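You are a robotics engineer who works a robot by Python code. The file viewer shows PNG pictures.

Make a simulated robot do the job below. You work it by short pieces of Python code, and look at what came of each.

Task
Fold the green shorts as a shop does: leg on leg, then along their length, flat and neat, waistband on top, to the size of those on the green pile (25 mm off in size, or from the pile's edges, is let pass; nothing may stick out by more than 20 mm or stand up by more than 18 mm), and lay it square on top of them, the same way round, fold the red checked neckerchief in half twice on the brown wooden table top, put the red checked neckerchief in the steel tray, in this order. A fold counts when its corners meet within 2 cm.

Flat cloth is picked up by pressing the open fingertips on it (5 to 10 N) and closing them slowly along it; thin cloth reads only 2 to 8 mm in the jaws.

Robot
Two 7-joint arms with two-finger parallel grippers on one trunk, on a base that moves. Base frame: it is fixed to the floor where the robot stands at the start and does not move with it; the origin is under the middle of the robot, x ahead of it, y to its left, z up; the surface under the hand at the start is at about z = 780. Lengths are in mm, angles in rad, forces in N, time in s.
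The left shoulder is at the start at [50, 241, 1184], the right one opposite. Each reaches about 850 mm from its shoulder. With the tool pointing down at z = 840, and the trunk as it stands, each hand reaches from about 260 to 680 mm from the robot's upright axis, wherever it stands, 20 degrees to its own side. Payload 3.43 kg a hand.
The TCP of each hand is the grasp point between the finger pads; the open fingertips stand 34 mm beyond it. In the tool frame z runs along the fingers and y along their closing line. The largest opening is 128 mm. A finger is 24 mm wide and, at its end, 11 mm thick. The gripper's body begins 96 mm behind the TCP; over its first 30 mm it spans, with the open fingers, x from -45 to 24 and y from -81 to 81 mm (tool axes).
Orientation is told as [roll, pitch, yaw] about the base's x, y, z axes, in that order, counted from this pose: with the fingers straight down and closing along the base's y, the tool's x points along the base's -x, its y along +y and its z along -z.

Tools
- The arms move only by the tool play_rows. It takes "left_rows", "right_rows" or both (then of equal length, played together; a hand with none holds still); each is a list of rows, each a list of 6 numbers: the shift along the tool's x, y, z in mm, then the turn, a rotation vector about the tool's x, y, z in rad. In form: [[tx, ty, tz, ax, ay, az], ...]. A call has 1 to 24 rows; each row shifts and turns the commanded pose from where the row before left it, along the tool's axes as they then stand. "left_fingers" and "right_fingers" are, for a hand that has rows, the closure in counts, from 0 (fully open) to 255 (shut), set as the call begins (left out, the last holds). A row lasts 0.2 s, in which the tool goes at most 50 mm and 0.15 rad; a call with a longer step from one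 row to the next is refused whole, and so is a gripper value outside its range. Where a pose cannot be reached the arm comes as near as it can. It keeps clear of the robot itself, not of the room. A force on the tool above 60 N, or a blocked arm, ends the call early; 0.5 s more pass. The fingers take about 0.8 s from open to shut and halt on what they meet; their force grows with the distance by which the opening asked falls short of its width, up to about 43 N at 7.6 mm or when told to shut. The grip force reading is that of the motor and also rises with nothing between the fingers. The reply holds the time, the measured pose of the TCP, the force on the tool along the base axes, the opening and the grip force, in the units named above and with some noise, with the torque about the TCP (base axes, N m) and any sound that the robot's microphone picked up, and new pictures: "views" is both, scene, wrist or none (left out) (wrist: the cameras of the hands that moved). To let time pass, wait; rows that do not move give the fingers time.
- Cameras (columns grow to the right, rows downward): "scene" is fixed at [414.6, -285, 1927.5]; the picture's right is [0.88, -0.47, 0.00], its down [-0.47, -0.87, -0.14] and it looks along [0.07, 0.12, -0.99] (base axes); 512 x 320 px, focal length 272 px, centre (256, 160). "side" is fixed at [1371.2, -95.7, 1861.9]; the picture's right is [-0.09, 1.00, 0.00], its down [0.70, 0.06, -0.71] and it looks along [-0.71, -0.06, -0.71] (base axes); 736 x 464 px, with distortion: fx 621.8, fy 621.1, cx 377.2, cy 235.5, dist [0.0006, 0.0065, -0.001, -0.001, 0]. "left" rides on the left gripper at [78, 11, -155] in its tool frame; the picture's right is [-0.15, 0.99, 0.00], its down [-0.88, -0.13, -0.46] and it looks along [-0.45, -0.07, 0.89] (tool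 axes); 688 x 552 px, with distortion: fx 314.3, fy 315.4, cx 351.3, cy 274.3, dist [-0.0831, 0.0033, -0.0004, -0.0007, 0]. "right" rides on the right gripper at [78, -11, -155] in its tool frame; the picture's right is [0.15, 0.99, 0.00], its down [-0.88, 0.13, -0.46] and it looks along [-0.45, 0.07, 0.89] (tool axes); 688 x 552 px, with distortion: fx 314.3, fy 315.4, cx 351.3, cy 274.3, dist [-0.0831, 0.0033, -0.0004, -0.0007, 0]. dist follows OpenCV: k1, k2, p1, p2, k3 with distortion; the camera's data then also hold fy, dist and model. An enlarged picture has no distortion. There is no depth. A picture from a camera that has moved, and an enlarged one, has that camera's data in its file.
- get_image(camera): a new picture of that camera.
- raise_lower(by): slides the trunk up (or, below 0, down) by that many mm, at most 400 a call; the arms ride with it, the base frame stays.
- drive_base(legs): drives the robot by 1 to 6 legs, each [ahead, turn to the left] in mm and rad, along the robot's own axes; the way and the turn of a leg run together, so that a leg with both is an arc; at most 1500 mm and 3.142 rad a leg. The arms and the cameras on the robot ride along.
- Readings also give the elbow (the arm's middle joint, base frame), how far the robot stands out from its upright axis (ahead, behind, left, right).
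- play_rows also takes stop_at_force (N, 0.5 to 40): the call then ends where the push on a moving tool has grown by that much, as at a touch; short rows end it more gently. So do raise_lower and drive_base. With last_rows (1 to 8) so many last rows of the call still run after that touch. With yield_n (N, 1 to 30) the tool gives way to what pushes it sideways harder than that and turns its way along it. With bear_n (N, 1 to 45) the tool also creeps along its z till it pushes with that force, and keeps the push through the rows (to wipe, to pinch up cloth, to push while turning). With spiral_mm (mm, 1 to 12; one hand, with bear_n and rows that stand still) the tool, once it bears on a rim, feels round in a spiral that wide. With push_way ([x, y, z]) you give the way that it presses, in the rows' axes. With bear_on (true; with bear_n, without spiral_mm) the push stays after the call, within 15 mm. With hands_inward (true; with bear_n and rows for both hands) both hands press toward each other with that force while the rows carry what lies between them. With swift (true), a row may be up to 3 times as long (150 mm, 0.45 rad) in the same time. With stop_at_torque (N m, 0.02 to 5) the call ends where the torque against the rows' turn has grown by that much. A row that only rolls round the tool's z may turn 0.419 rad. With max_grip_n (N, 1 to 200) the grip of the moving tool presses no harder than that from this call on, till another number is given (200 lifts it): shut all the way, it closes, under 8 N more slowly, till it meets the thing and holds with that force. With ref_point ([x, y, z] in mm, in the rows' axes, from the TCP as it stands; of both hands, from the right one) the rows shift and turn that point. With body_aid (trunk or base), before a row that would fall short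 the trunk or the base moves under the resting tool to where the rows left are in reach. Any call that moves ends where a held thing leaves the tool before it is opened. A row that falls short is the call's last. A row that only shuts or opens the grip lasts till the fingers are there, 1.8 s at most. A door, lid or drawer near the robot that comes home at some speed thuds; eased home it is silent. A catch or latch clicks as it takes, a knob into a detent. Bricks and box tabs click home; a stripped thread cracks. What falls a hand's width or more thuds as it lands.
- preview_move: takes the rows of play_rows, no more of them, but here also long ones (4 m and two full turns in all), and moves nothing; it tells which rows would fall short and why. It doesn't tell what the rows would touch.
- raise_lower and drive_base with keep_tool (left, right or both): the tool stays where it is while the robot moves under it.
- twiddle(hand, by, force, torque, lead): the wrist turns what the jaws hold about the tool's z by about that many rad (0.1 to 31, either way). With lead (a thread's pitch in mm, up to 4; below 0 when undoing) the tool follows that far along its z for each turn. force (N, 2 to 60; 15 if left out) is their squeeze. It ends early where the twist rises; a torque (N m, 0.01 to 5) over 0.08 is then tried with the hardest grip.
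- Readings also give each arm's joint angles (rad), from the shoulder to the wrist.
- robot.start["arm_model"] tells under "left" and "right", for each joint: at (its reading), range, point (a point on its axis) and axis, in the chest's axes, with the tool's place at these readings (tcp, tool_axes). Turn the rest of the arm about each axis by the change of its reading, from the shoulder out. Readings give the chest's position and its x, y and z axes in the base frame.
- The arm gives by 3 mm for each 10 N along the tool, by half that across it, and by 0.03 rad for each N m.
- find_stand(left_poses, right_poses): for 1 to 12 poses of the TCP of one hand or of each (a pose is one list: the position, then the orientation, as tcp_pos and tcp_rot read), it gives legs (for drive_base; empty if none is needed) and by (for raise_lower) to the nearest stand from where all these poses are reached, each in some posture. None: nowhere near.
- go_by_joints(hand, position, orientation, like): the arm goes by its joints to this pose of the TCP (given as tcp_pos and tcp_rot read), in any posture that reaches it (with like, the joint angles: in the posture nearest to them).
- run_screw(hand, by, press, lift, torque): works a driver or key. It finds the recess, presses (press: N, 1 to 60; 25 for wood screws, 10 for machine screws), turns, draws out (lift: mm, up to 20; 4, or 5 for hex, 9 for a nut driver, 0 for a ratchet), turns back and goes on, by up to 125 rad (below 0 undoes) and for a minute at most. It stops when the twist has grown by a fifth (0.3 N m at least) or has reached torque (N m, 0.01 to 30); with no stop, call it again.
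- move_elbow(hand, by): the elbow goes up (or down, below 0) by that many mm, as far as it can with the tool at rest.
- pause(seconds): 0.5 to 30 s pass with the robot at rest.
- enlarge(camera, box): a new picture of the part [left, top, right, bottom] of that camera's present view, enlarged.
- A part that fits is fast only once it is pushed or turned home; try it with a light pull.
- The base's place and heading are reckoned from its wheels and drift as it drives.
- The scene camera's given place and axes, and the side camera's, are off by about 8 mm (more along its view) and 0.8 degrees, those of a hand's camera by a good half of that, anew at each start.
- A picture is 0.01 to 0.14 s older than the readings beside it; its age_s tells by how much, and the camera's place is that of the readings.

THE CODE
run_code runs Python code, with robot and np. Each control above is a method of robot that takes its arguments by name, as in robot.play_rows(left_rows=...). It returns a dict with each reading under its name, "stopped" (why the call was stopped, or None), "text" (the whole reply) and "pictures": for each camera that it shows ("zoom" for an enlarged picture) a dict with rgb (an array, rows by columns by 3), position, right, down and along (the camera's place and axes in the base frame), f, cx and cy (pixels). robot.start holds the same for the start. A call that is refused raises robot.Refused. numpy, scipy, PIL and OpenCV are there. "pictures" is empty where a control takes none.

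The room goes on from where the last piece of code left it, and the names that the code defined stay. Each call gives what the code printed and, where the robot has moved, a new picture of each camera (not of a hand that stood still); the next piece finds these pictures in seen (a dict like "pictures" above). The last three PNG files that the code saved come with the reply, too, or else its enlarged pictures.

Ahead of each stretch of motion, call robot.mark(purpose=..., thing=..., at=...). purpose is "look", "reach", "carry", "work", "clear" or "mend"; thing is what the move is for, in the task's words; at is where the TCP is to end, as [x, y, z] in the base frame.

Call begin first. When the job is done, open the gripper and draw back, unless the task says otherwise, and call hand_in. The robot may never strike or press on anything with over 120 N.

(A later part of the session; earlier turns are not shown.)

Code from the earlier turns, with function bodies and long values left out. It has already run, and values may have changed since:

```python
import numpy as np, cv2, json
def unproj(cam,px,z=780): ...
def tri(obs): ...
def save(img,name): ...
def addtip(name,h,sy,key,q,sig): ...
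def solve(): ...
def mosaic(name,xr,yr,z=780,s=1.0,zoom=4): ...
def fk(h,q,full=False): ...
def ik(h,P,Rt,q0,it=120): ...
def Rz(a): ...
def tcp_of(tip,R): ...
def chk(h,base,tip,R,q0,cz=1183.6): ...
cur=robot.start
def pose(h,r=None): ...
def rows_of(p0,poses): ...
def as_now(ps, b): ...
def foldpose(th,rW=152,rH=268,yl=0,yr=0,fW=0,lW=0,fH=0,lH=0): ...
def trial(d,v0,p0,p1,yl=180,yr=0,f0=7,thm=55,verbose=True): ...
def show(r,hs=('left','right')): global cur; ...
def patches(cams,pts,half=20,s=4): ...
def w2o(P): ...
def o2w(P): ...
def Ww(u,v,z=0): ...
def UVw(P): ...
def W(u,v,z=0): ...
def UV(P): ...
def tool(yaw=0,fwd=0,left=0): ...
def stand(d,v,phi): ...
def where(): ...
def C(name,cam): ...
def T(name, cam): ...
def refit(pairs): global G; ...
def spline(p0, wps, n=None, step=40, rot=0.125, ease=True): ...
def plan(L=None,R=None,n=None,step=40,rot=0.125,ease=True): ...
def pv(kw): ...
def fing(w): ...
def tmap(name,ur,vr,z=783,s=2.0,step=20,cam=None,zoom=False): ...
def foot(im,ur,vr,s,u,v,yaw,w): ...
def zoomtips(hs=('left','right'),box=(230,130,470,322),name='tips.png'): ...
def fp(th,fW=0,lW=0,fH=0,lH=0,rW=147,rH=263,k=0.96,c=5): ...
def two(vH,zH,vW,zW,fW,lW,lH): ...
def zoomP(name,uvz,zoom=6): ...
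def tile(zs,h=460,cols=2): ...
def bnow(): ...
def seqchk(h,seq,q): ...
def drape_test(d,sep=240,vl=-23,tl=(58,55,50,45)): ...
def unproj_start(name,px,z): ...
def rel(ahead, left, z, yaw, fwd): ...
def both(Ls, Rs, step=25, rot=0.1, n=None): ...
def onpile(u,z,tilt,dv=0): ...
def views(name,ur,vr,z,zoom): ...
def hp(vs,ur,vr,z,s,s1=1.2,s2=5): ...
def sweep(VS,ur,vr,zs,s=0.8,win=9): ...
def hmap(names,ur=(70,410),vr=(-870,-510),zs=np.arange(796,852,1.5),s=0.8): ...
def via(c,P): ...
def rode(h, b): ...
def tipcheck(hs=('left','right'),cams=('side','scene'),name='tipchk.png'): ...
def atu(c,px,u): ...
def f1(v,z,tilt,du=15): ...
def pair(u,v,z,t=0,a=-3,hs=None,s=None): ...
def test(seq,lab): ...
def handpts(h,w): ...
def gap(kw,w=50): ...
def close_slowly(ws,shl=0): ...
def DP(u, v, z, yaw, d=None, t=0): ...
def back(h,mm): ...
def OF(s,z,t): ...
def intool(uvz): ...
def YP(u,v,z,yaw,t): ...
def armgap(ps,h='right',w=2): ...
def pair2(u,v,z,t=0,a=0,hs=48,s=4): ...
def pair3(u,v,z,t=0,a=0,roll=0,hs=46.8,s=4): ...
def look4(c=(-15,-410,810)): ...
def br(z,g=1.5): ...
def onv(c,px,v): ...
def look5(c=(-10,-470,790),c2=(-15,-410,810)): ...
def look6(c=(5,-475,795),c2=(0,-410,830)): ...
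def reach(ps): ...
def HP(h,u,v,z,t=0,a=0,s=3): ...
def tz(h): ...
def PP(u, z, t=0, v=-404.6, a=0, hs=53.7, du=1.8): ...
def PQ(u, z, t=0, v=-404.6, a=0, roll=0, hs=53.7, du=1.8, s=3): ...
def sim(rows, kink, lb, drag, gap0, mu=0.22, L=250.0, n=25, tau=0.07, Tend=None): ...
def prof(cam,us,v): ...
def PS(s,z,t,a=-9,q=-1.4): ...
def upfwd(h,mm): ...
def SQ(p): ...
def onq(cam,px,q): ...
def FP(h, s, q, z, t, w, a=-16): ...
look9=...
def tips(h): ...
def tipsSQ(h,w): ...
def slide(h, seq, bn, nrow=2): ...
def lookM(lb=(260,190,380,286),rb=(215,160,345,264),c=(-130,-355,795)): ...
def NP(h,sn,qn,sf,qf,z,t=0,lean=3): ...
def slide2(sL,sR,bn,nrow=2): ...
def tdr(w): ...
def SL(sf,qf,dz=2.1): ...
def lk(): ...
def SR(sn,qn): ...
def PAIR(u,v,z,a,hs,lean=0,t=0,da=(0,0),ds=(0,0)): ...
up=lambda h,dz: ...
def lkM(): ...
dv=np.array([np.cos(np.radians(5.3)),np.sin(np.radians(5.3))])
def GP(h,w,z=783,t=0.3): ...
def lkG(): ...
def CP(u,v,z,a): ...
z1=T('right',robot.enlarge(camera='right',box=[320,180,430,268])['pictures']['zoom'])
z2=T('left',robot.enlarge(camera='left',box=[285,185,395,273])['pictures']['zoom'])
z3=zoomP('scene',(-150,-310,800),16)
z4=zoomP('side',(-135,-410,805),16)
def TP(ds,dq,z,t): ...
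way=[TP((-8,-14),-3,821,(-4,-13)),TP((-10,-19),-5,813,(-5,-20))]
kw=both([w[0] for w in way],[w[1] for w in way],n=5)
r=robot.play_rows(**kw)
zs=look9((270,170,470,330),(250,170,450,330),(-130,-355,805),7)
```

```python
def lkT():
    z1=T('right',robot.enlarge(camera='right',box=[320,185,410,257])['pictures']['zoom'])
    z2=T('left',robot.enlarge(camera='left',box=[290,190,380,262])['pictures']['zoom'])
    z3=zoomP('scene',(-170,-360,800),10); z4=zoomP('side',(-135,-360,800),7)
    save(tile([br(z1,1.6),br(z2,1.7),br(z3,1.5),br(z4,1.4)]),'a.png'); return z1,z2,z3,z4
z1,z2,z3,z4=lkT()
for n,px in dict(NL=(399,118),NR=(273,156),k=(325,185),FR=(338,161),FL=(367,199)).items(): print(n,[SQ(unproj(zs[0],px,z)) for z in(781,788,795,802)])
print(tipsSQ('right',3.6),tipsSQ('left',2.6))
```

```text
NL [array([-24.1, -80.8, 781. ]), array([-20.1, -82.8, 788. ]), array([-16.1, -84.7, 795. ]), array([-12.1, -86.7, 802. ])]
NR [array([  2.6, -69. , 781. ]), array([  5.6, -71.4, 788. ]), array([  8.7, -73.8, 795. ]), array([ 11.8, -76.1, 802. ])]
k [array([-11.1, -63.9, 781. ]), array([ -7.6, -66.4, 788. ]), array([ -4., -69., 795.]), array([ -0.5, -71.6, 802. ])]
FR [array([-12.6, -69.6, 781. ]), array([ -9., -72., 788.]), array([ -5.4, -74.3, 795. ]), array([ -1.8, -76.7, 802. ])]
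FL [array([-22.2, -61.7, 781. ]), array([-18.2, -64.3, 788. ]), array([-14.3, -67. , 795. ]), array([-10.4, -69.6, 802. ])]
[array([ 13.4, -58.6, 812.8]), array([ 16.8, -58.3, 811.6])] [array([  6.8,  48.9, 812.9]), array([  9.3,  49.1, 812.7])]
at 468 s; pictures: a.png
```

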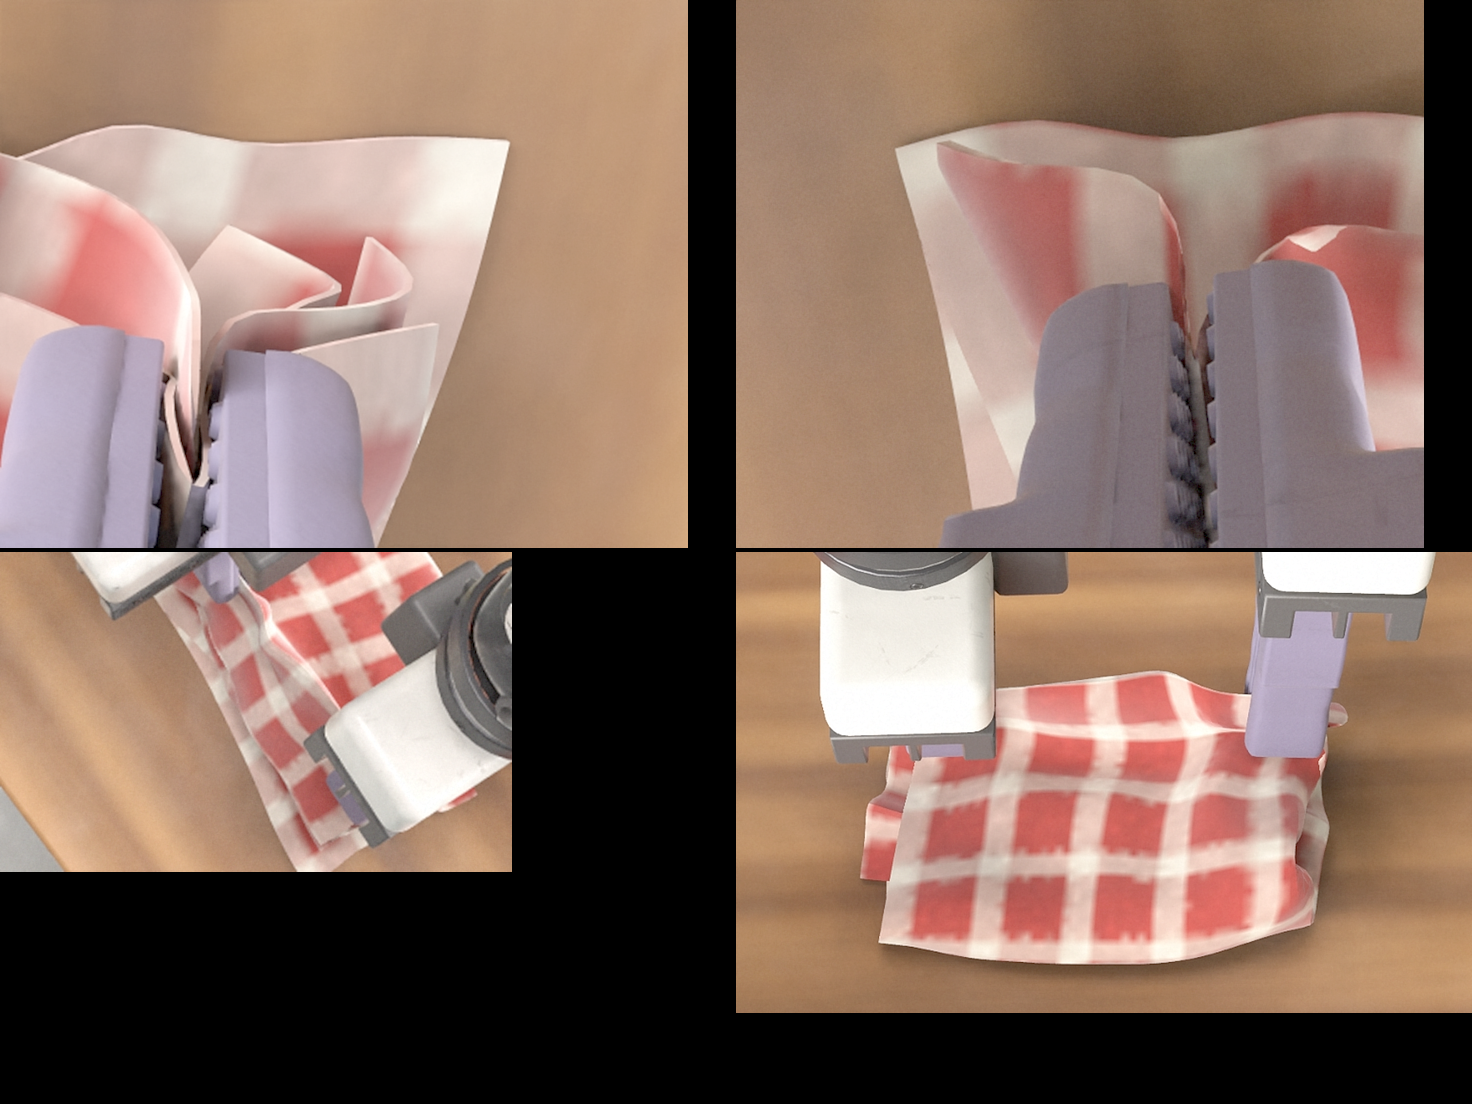

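```python
w=TP((-10,-18),-6,824,(-5,-22))
r=robot.play_rows(**plan(R=[w[1]],n=2)); r=robot.play_rows(right_rows=[[0]*6]); show(r)
z1,z2,z3,z4=lkT()
```

```text
t 469.8 stopped None base [199.0, -501.5, 0.837] chest z 1183.8
  left tip uvz [-146.9 -300.   812.8] zaxis [-0.09 -0.04 -1.  ] F [-1.2  0.2  2.1] w 2.6 g 43.4 q [ 1.45  0.23 -1.73  1.29 -1.56  1.43  1.85]
  right tip uvz [-155.6 -408.7  823.3] zaxis [-0.37  0.08 -0.93] F [ 0.4 -0.6 -0.1] w 3.6 g 43.4 q [ 1.36  0.47 -1.64  1.59 -1.4   1.25 -2.88]
at 470 s; pictures: scene, right, side, a.png
```

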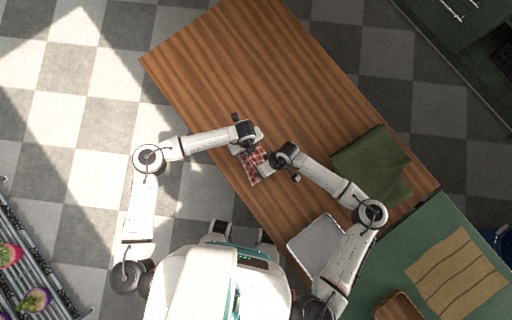

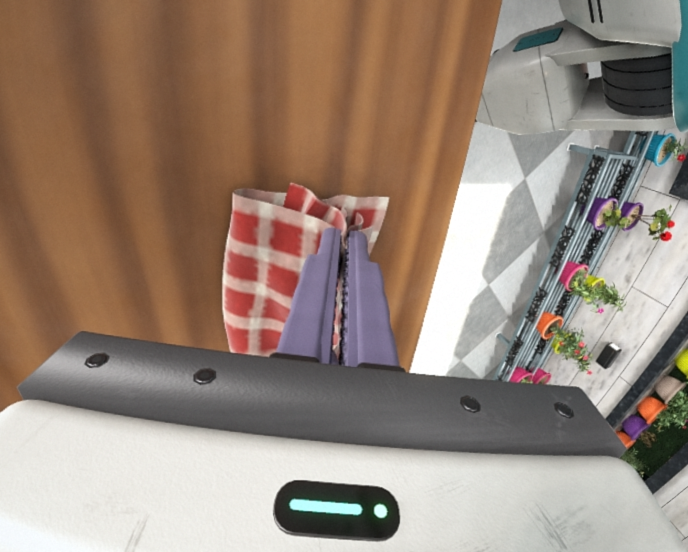

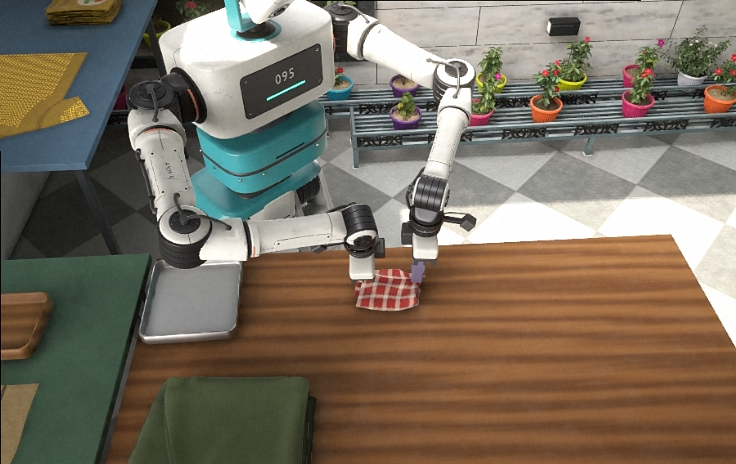

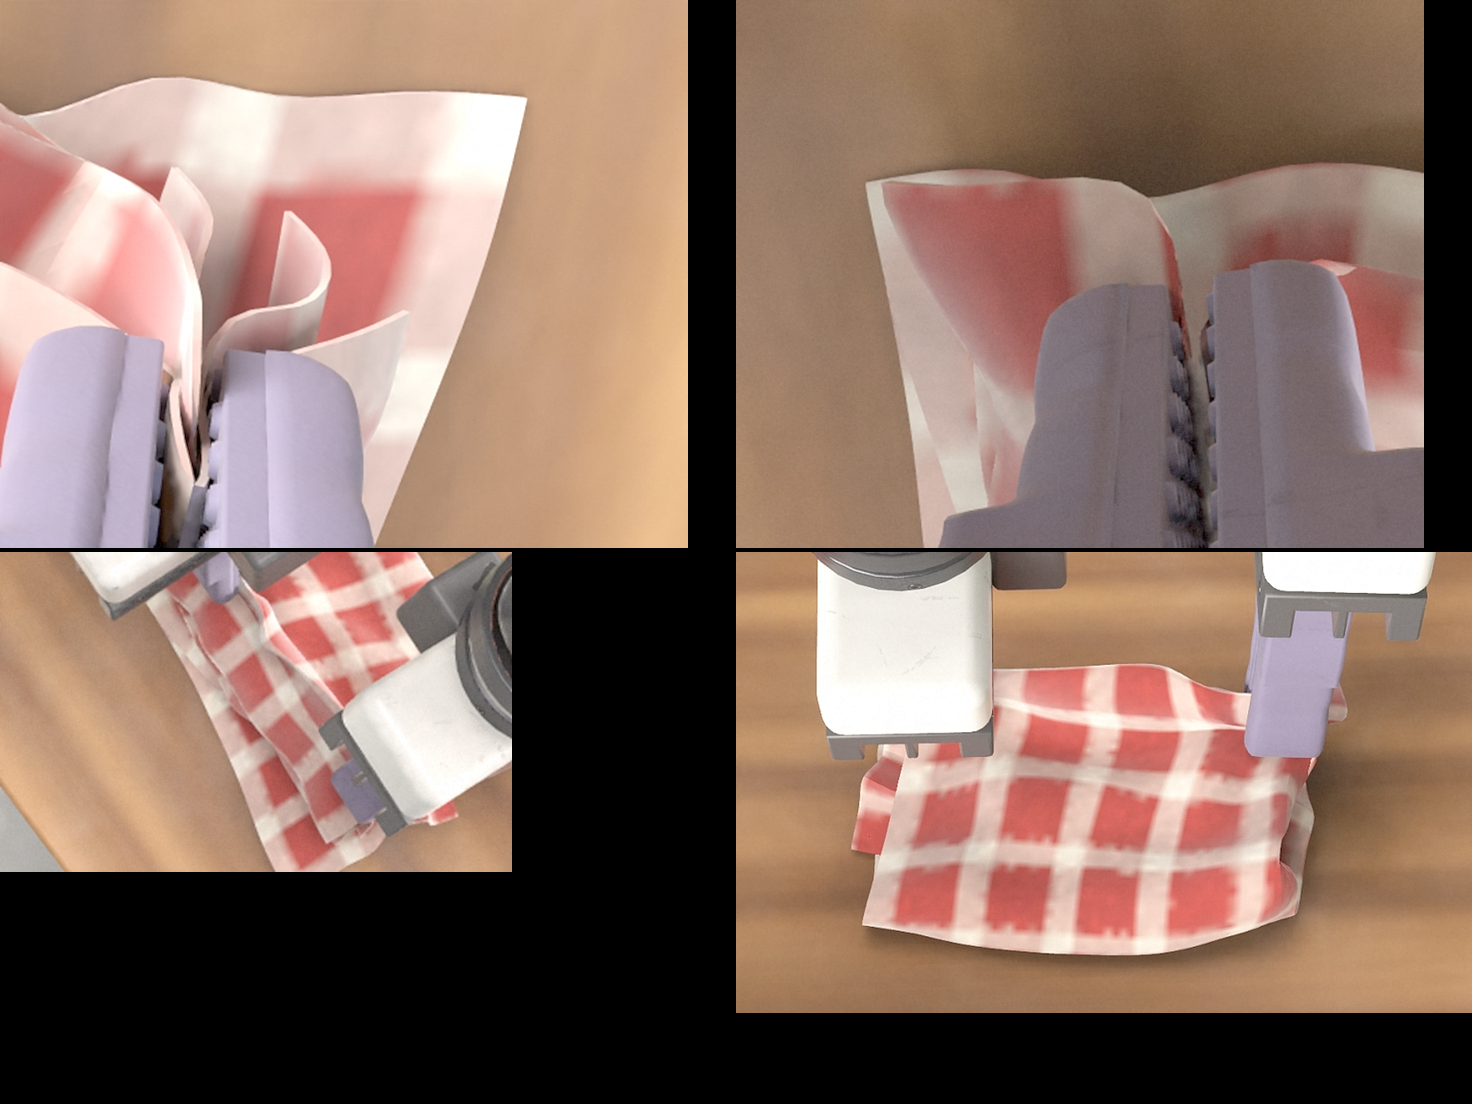

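```python
for n,px in dict(NL=(527,98),NR=(173,167),FR=(287,211),FL=(407,311)).items(): print(n,[SQ(unproj(z1,px,z)) for z in(781,788,795,802)])
way=[TP((-5,-5),-6,0,(-4,-22)),TP((0,7),-6,0,(-3,-21))]
def TPz(ds,dq,z,t): return [TP(ds,dq,z[0],t)[0],TP(ds,dq,z[1],t)[1]]
way=[TPz((-6,-6),-6,(811,821),(-4,-22)),TPz((-1,6),-6,(807,815),(-3,-20))]
kw=both([w[0] for w in way],[w[1] for w in way],n=4); print(pv(kw),gap(kw,4))
r=robot.play_rows(**kw); show(r)
z1,z2,z3,z4=lkT()
```

```text
NL [array([-32.3, -83.5, 781. ]), array([-27.9, -85.2, 788. ]), array([-23.5, -87. , 795. ]), array([-19.2, -88.8, 802. ])]
NR [array([  4.5, -72. , 781. ]), array([  7.6, -74.2, 788. ]), array([ 10.7, -76.3, 795. ]), array([ 13.8, -78.5, 802. ])]
FR [array([ -8.8, -68.9, 781. ]), array([ -5.2, -71.1, 788. ]), array([ -1.7, -73.4, 795. ]), array([  1.9, -75.7, 802. ])]
FL [array([-25.5, -59.5, 781. ]), array([-21.3, -62.1, 788. ]), array([-17.2, -64.7, 795. ]), array([-13.1, -67.3, 802. ])]
preview 4 rows 7.2 0.021 every row is in reach
True [30. 30. 30. 30.]
t 471.3 stopped None base [199.0, -501.5, 0.837] chest z 1183.8
  left tip uvz [-138.8 -301.9  807.2] zaxis [-0.06 -0.05 -1.  ] F [-0.6 -0.4  2.3] w 2.6 g 43.1 q [ 1.44  0.23 -1.72  1.28 -1.57  1.4   1.85]
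  right tip uvz [-131.6 -410.9  814.1] zaxis [-0.33  0.08 -0.94] F [ 1.3 -0.9  1. ] w 3.6 g 43.3 q [ 1.36  0.48 -1.65  1.55 -1.42  1.26 -2.92]
at 471 s; pictures: scene, right, left, side, a.png
```

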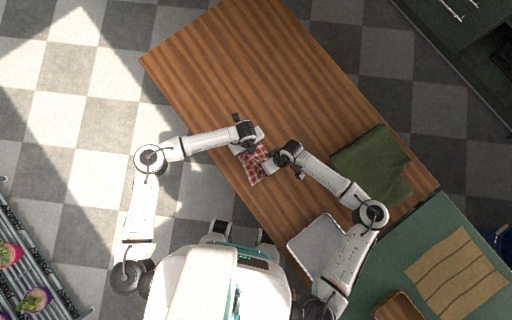

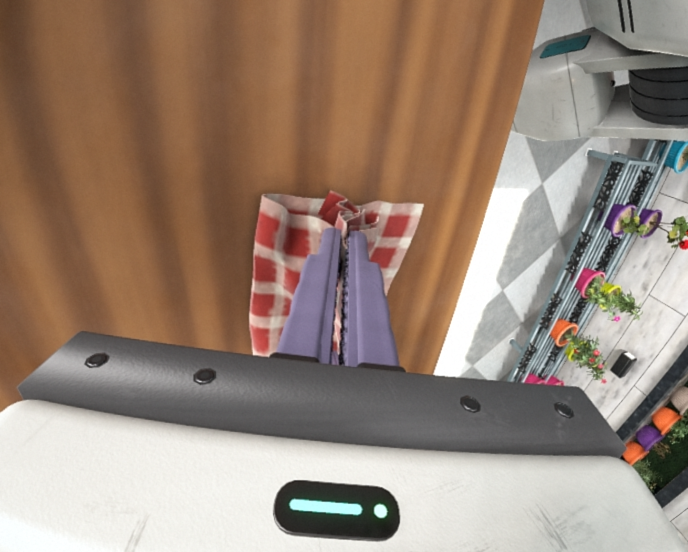

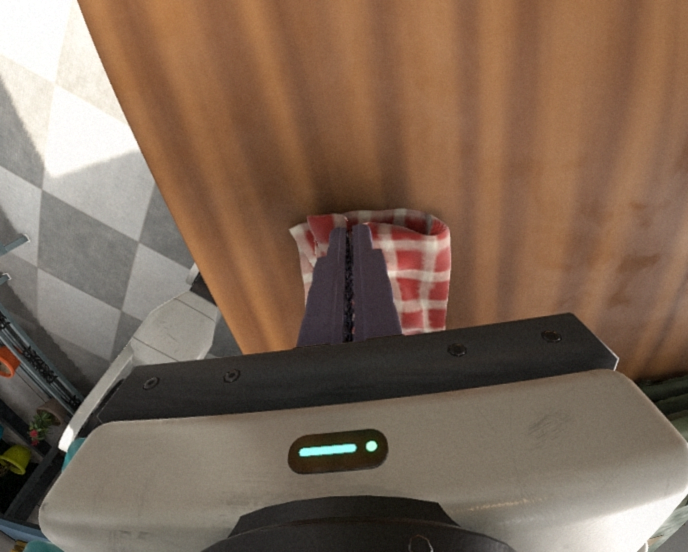

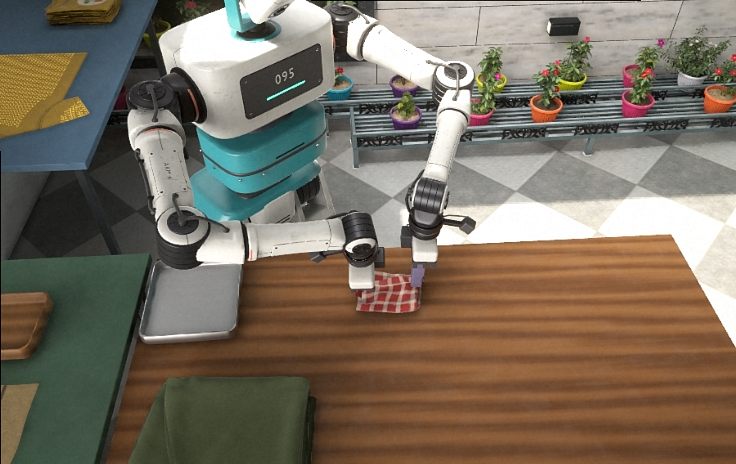

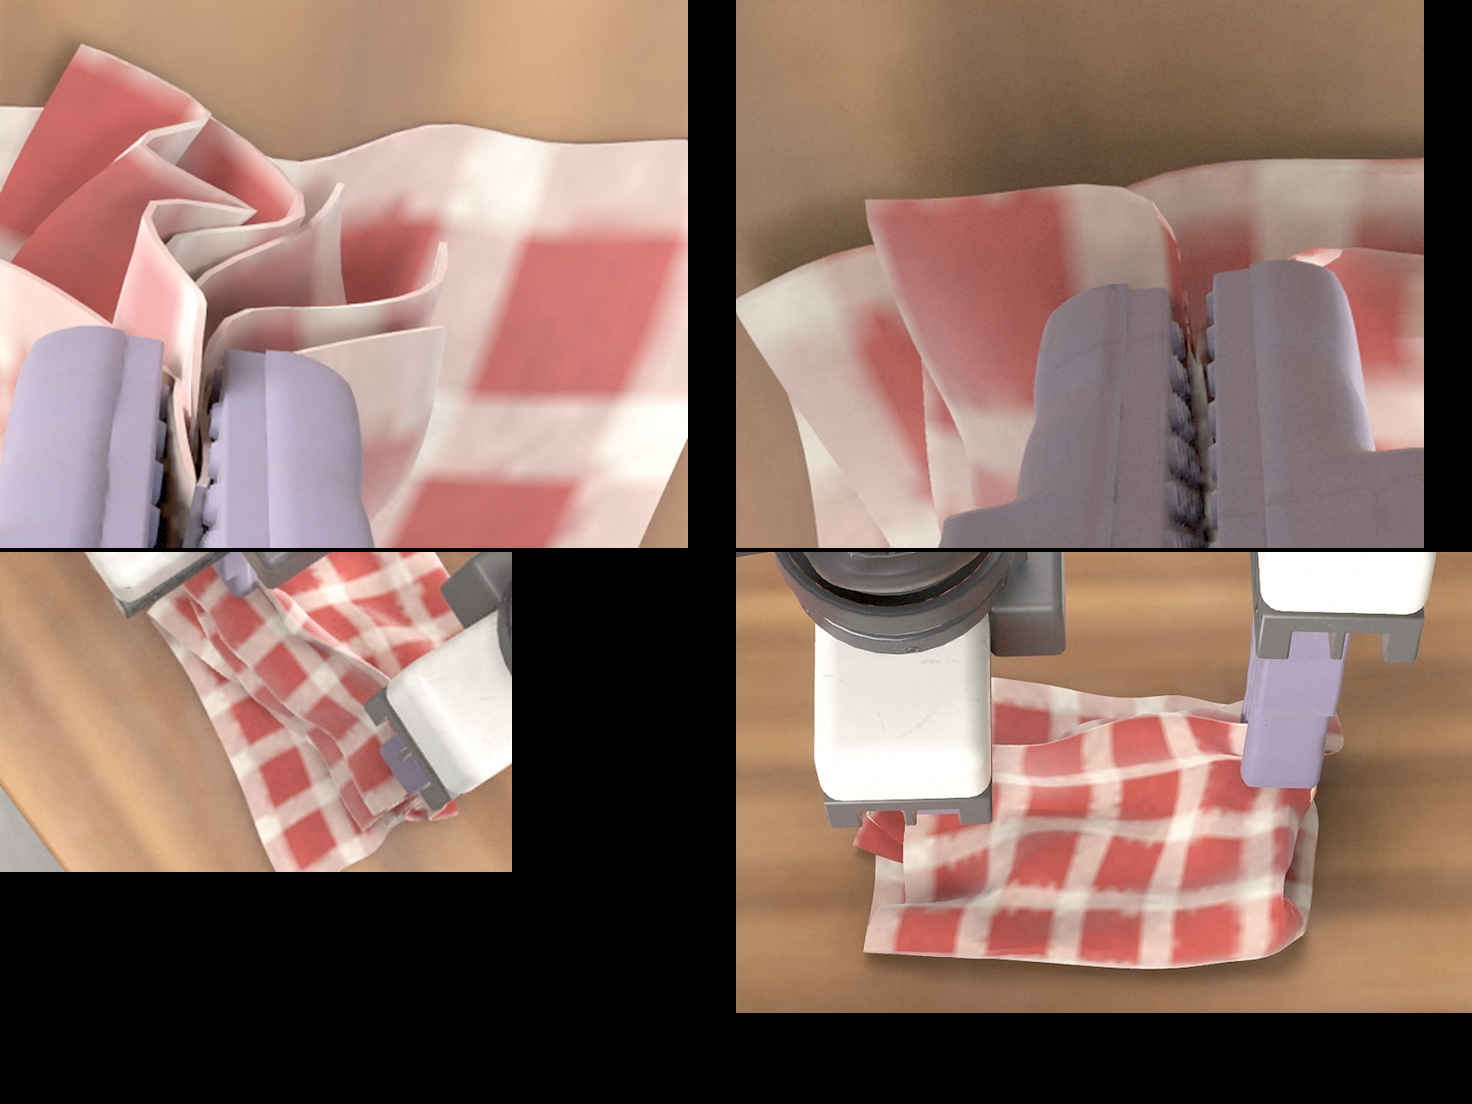

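```python
for n,px in dict(NR=(340,183),FR=(445,243),FL=(445,327),Rfold=(82,45),z1=(208,113),z2=(302,205),z3=(150,203)).items(): print(n,[SQ(unproj(z1,px,z)) for z in(781,788,795,802)])
for n,px in dict(Mn=(2,298),Mf=(866-736,200)).items(): print(n,[SQ(unproj(z2,px,z)) for z in(781,788,795,802)])
print('Rfold',SQ(tri([(z1,(82,45)),(z4,(855-736,847-552))])),'Lfold',SQ(unproj(z4,(864-736,951-552),783)),'Mfold',SQ(unproj(z4,(1303-736,935-552),785)))
print(tipsSQ('right',3.6),tipsSQ('left',2.6))
za=T('right',robot.enlarge(camera='right',box=[235,165,445,333])['pictures']['zoom'])
zb=T('left',robot.enlarge(camera='left',box=[270,180,470,340])['pictures']['zoom'])
zc=zoomP('scene',(-175,-400,790),14); zd=zoomP('scene',(-150,-320,790),9)
save(tile([br(za,1.3),br(zb,1.5),br(zc,1.3),br(zd,1.3)]),'a.png')
```

```text
NR [array([ 16.7, -73.8, 781. ]), array([ 20.1, -75.9, 788. ]), array([ 23.5, -78. , 795. ]), array([ 27. , -80.2, 802. ])]
FR [array([  3.8, -69.2, 781. ]), array([  7.7, -71.5, 788. ]), array([ 11.6, -73.7, 795. ]), array([ 15.4, -76. , 802. ])]
FL [array([  1.1, -60.5, 781. ]), array([  5.1, -63.1, 788. ]), array([  9.1, -65.7, 795. ]), array([ 13. , -68.2, 802. ])]
Rfold [array([ 44.9, -83.2, 781. ]), array([ 47.4, -85. , 788. ]), array([ 49.8, -86.8, 795. ]), array([ 52.3, -88.6, 802. ])]
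z1 [array([ 31.6, -78.7, 781. ]), array([ 34.5, -80.7, 788. ]), array([ 37.4, -82.6, 795. ]), array([ 40.3, -84.6, 802. ])]
z2 [array([ 20. , -71.2, 781. ]), array([ 23.3, -73.4, 788. ]), array([ 26.6, -75.6, 795. ]), array([ 29.9, -77.8, 802. ])]
z3 [array([ 35.2, -69.5, 781. ]), array([ 38. , -71.8, 788. ]), array([ 40.8, -74.1, 795. ]), array([ 43.6, -76.3, 802. ])]
Mn [array([-31. ,  47.5, 781. ]), array([-29. ,  50.4, 788. ]), array([-27.1,  53.3, 795. ]), array([-25.1,  56.2, 802. ])]
Mf [array([-16.9,  57.2, 781. ]), array([-15.4,  59.8, 788. ]), array([-13.8,  62.4, 795. ]), array([-12.3,  64.9, 802. ])]
Rfold [ 47.9 -85.8 786. ] Lfold [ 88.4 -79.5 783. ] Mfold [ 70.8  57.1 785. ]
[array([ 38.9, -58.4, 814.7]), array([ 42.2, -58.1, 813.4])] [array([ 15. ,  48.2, 807.3]), array([ 17.6,  48.4, 807.1])]
at 471 s; pictures: a.png
```

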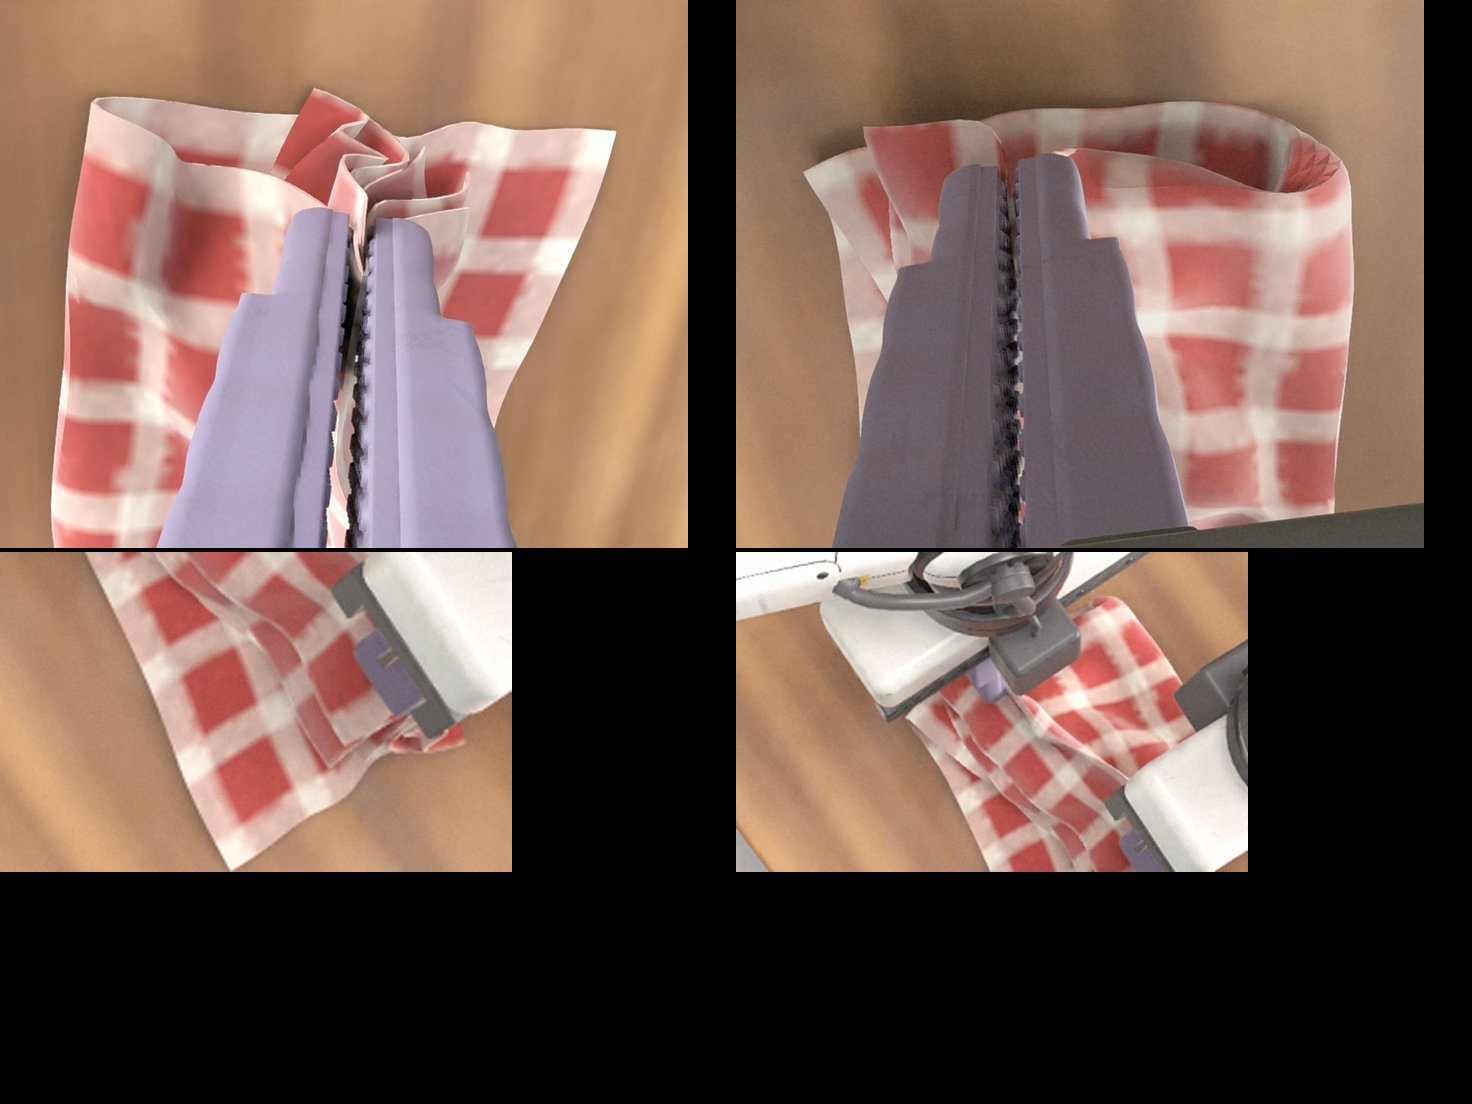

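```python
HL=NP('left',-8,46,50,50,822,0,3)[0]; HR=NP('right',8,-62,66,-72,832,-4,3)[0]
kw=plan(L=[HL],R=[HR],n=4); print(pv(kw),gap(kw,58))
kw={k:[[0]*6]*2+v for k,v in kw.items()}
robot.mark(purpose='mend',thing='red checked neckerchief',at=[float(x) for x in HR[0].round(0)])
r=robot.play_rows(**kw,left_fingers=fing(58),right_fingers=fing(58)); show(r)
print(tipsSQ('right',58),tipsSQ('left',58))
zs=look9((235,155,465,339),(250,165,480,349),(-140,-360,800),7)
```

```text
preview 4 rows 6.9 0.108 every row is in reach
True [32. 33. 35. 36.]
t 473.6 stopped None base [199.0, -501.5, 0.837] chest z 1183.8
  left tip uvz [-133.6 -302.8  821.3] zaxis [-0.   -0.05 -1.  ] F [-2.2 -1.2  0.4] w 57.8 g 0.1 q [ 1.46  0.27 -1.71  1.36 -1.59  1.36  1.85]
  right tip uvz [-136.8 -418.   830.3] zaxis [-0.05  0.08 -1.  ] F [ 2.2 -1.8 -0.9] w 58.2 g 0.1 q [ 1.49  0.44 -1.75  1.8  -1.69  1.29 -2.29]
[array([  8. , -61.2, 832.3]), array([ 65. , -71. , 828.2])] [array([ -7.3,  46.3, 821.2]), array([ 50.5,  50. , 821.5])]
at 474 s; pictures: scene, right, left, side, now.png
```

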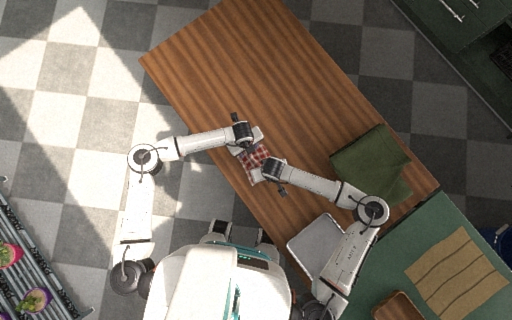

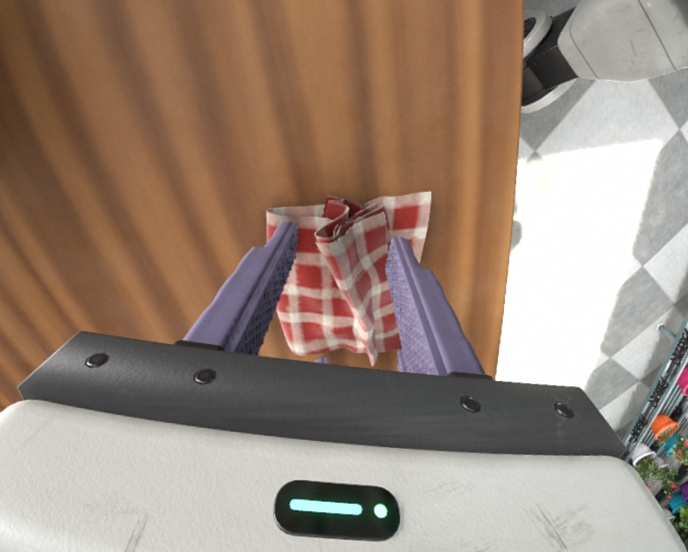

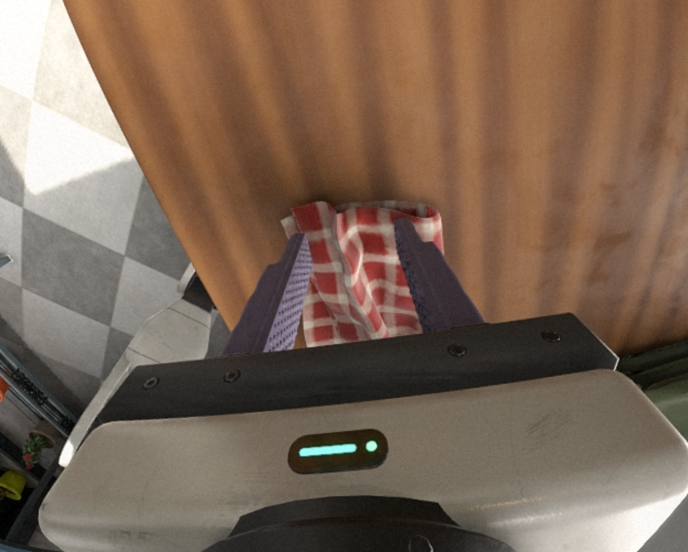

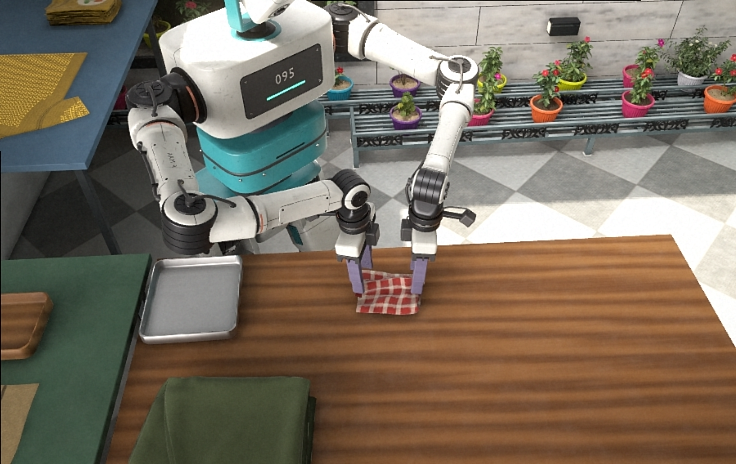

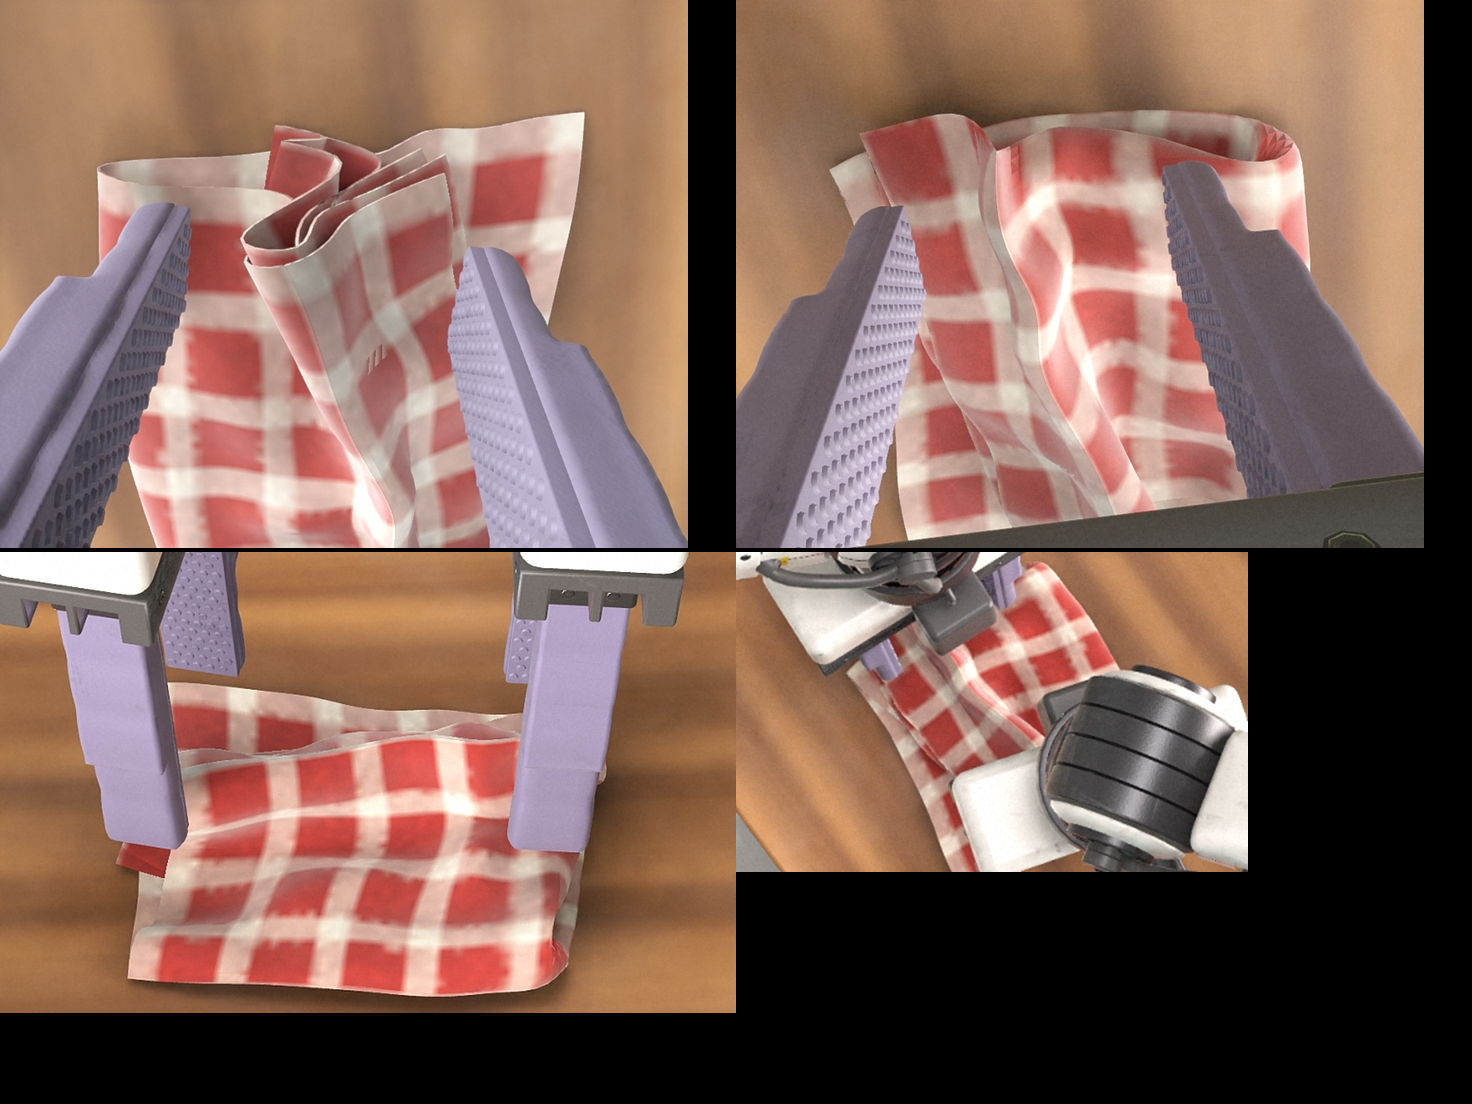

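```python
za=T('right',robot.enlarge(camera='right',box=[305,175,425,271])['pictures']['zoom'])
zb=T('left',robot.enlarge(camera='left',box=[270,180,370,260])['pictures']['zoom'])
zc=T('left',robot.enlarge(camera='left',box=[290,290,420,394])['pictures']['zoom']); zd=zoomP('scene',(-160,-400,790),12)
save(tile([br(za,1.4),br(zb,1.5),br(zc,1.3),br(zd,1.3)]),'a.png')
for n,px in dict(NL=(584,112),NR=(425,150),FR=(443,156),FL=(443,173),Rfold=(276,126),Lfold=(98,167),crest=(245,258)).items(): print(n,[SQ(unproj(zs[0],px,z)) for z in(781,788,795,802,820)])
for n,px in dict(Mn=(830-736,170),Mf=(860-736,134),crest=(997-736,150),fold=(1295-736,150)).items(): print(n,[SQ(unproj(zs[1],px,z)) for z in(781,788,795,802)])
```

```text
NL [array([-32.2, -84.5, 781. ]), array([-30. , -86.7, 788. ]), array([-27.8, -88.8, 795. ]), array([-25.5, -90.9, 802. ]), array([-19.8, -96.4, 820. ])]
NR [array([  8.3, -76.2, 781. ]), array([  9.3, -78.6, 788. ]), array([ 10.3, -81. , 795. ]), array([ 11.3, -83.4, 802. ]), array([ 13.8, -89.5, 820. ])]
FR [array([  3.6, -74.4, 781. ]), array([  4.7, -76.9, 788. ]), array([  5.9, -79.3, 795. ]), array([  7. , -81.7, 802. ]), array([  9.9, -88. , 820. ])]
FL [array([  3.5, -69.8, 781. ]), array([  4.6, -72.4, 788. ]), array([  5.7, -75. , 795. ]), array([  6.9, -77.6, 802. ]), array([  9.8, -84.2, 820. ])]
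Rfold [array([ 46.2, -84. , 781. ]), array([ 46.1, -86.1, 788. ]), array([ 45.9, -88.3, 795. ]), array([ 45.7, -90.4, 802. ]), array([ 45.3, -95.9, 820. ])]
Lfold [array([ 92.1, -75.2, 781. ]), array([ 90.5, -77.6, 788. ]), array([ 88.9, -80. , 795. ]), array([ 87.3, -82.4, 802. ]), array([ 83.2, -88.6, 820. ])]
crest [array([ 56.8, -48. , 781. ]), array([ 56.3, -51.3, 788. ]), array([ 55.8, -54.5, 795. ]), array([ 55.3, -57.8, 802. ]), array([ 54. , -66.1, 820. ])]
Mn [array([-32.7,  52. , 781. ]), array([-30.9,  54.5, 788. ]), array([-29.1,  57. , 795. ]), array([-27.3,  59.5, 802. ])]
Mf [array([-22.9,  61. , 781. ]), array([-21.4,  63.3, 788. ]), array([-19.9,  65.5, 795. ]), array([-18.4,  67.8, 802. ])]
crest [array([ 12.3,  53.4, 781. ]), array([ 12.7,  55.9, 788. ]), array([ 13.1,  58.4, 795. ]), array([ 13.6,  60.9, 802. ])]
fold [array([ 91.1,  46.2, 781. ]), array([ 89.1,  48.9, 788. ]), array([ 87.2,  51.6, 795. ]), array([ 85.3,  54.3, 802. ])]
at 474 s; pictures: a.png
```

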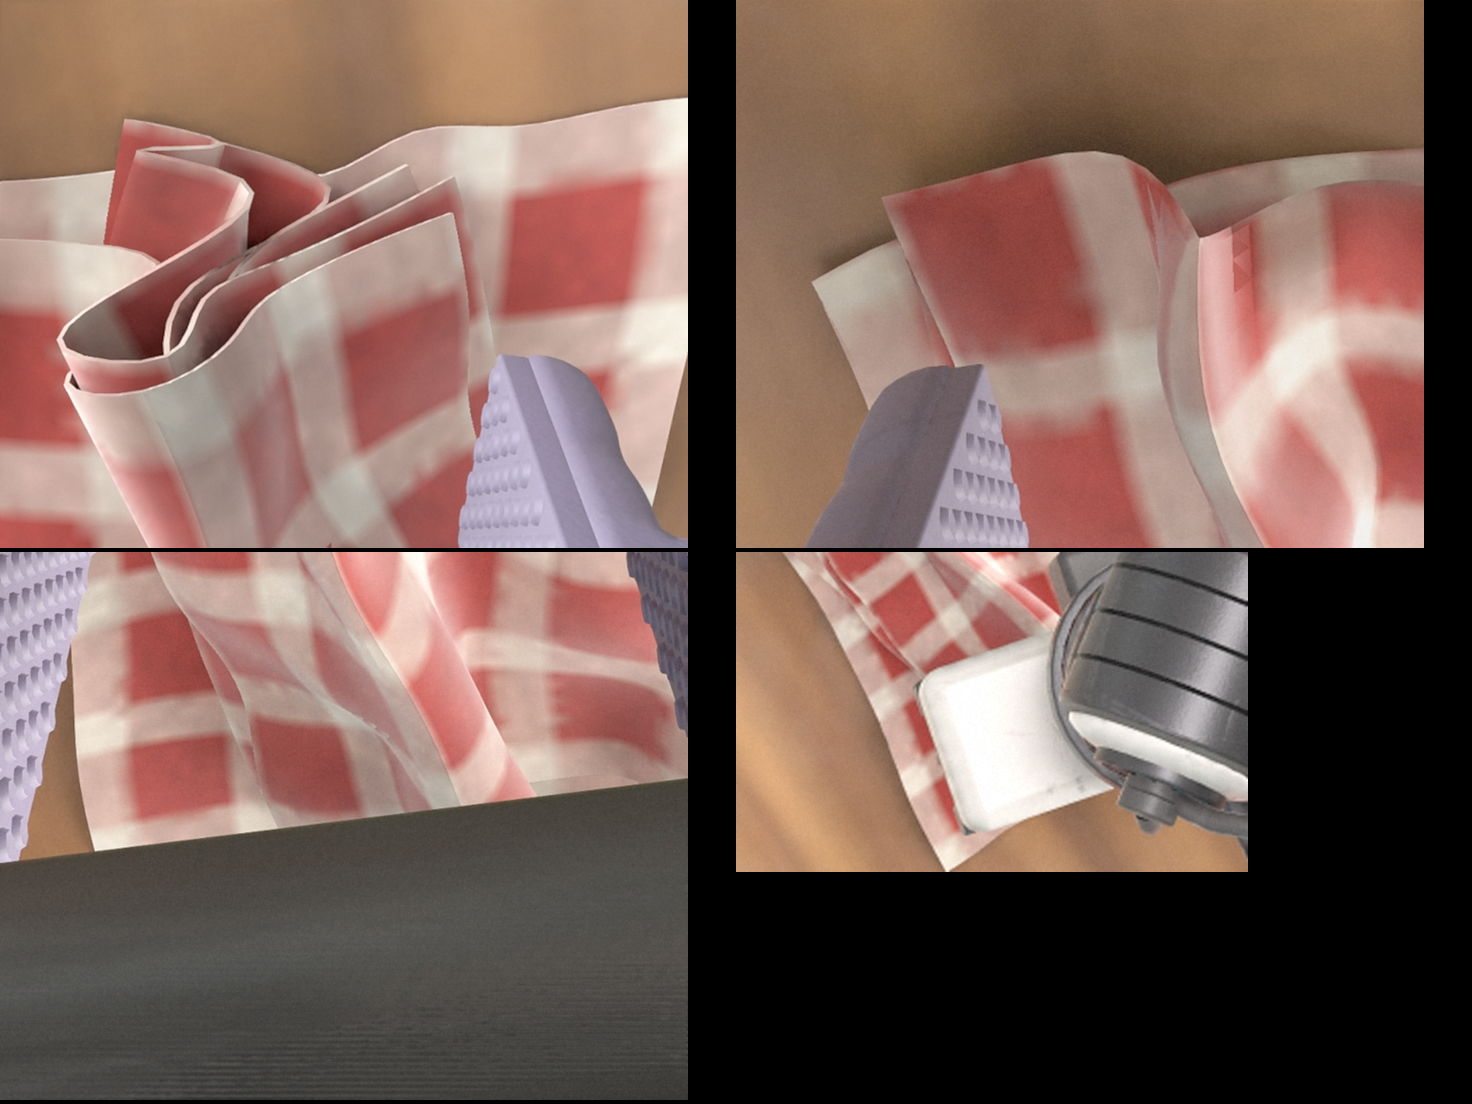

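```python
Ls=[NP('left',-3,48,55,47,795,0.5,3)[0],NP('left',-5,47,53,46,788,0.5,3)[0],NP('left',-12,42,46,44,785.5,0.5,3)[0],NP('left',-13,41,45,44,783.3,0.5,3)[0]]
Rs=[NP('right',24,-61,61,-60,826,0,3)[0],NP('right',25,-61,60,-60,807,0,3)[0]]
kw=plan(L=Ls,R=Rs,n=7); print(pv(kw),gap(kw,58))
robot.mark(purpose='mend',thing='red checked neckerchief',at=[float(x) for x in Rs[-1][0].round(0)])
r=robot.play_rows(**kw,right_fingers=fing(35)); show(r)
r=robot.play_rows(left_rows=[[0]*6]*2,bear_n=12); print(r['left_ft_force'],tipsSQ('left',r['left_width']),tipsSQ('right',cur['right_width']))
zs=look9((250,160,470,336),(260,175,480,351),(-150,-360,800),7)
```

```text
preview 7 rows 12.3 0.045 every row is in reach
True [35. 34. 33. 32. 29. 28. 27.]
t 475.4 stopped None base [199.0, -501.5, 0.837] chest z 1185.4
  left tip uvz [-140.6 -307.1  783.9] zaxis [ 0.   -0.05 -1.  ] F [-0.9 -1.7  1.2] w 57.8 g 0.0 q [ 1.4   0.27 -1.74  1.36 -1.65  1.3   1.86]
  right tip uvz [-129.5 -413.8  806.7] zaxis [ 0.    0.05 -1.  ] F [ 1.5 -0.6  1.6] w 35.2 g 0.1 q [ 1.48  0.38 -1.81  1.74 -1.73  1.28 -2.48]
[-1.9, -0.2, 11.0] [array([-13.4,  41.3, 783.7]), array([ 44.1,  44.3, 784.2])] [array([ 25.4, -61.3, 806.8]), array([ 60.6, -60.3, 806.7])]
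at 476 s; pictures: scene, right, left, side, now.png
```

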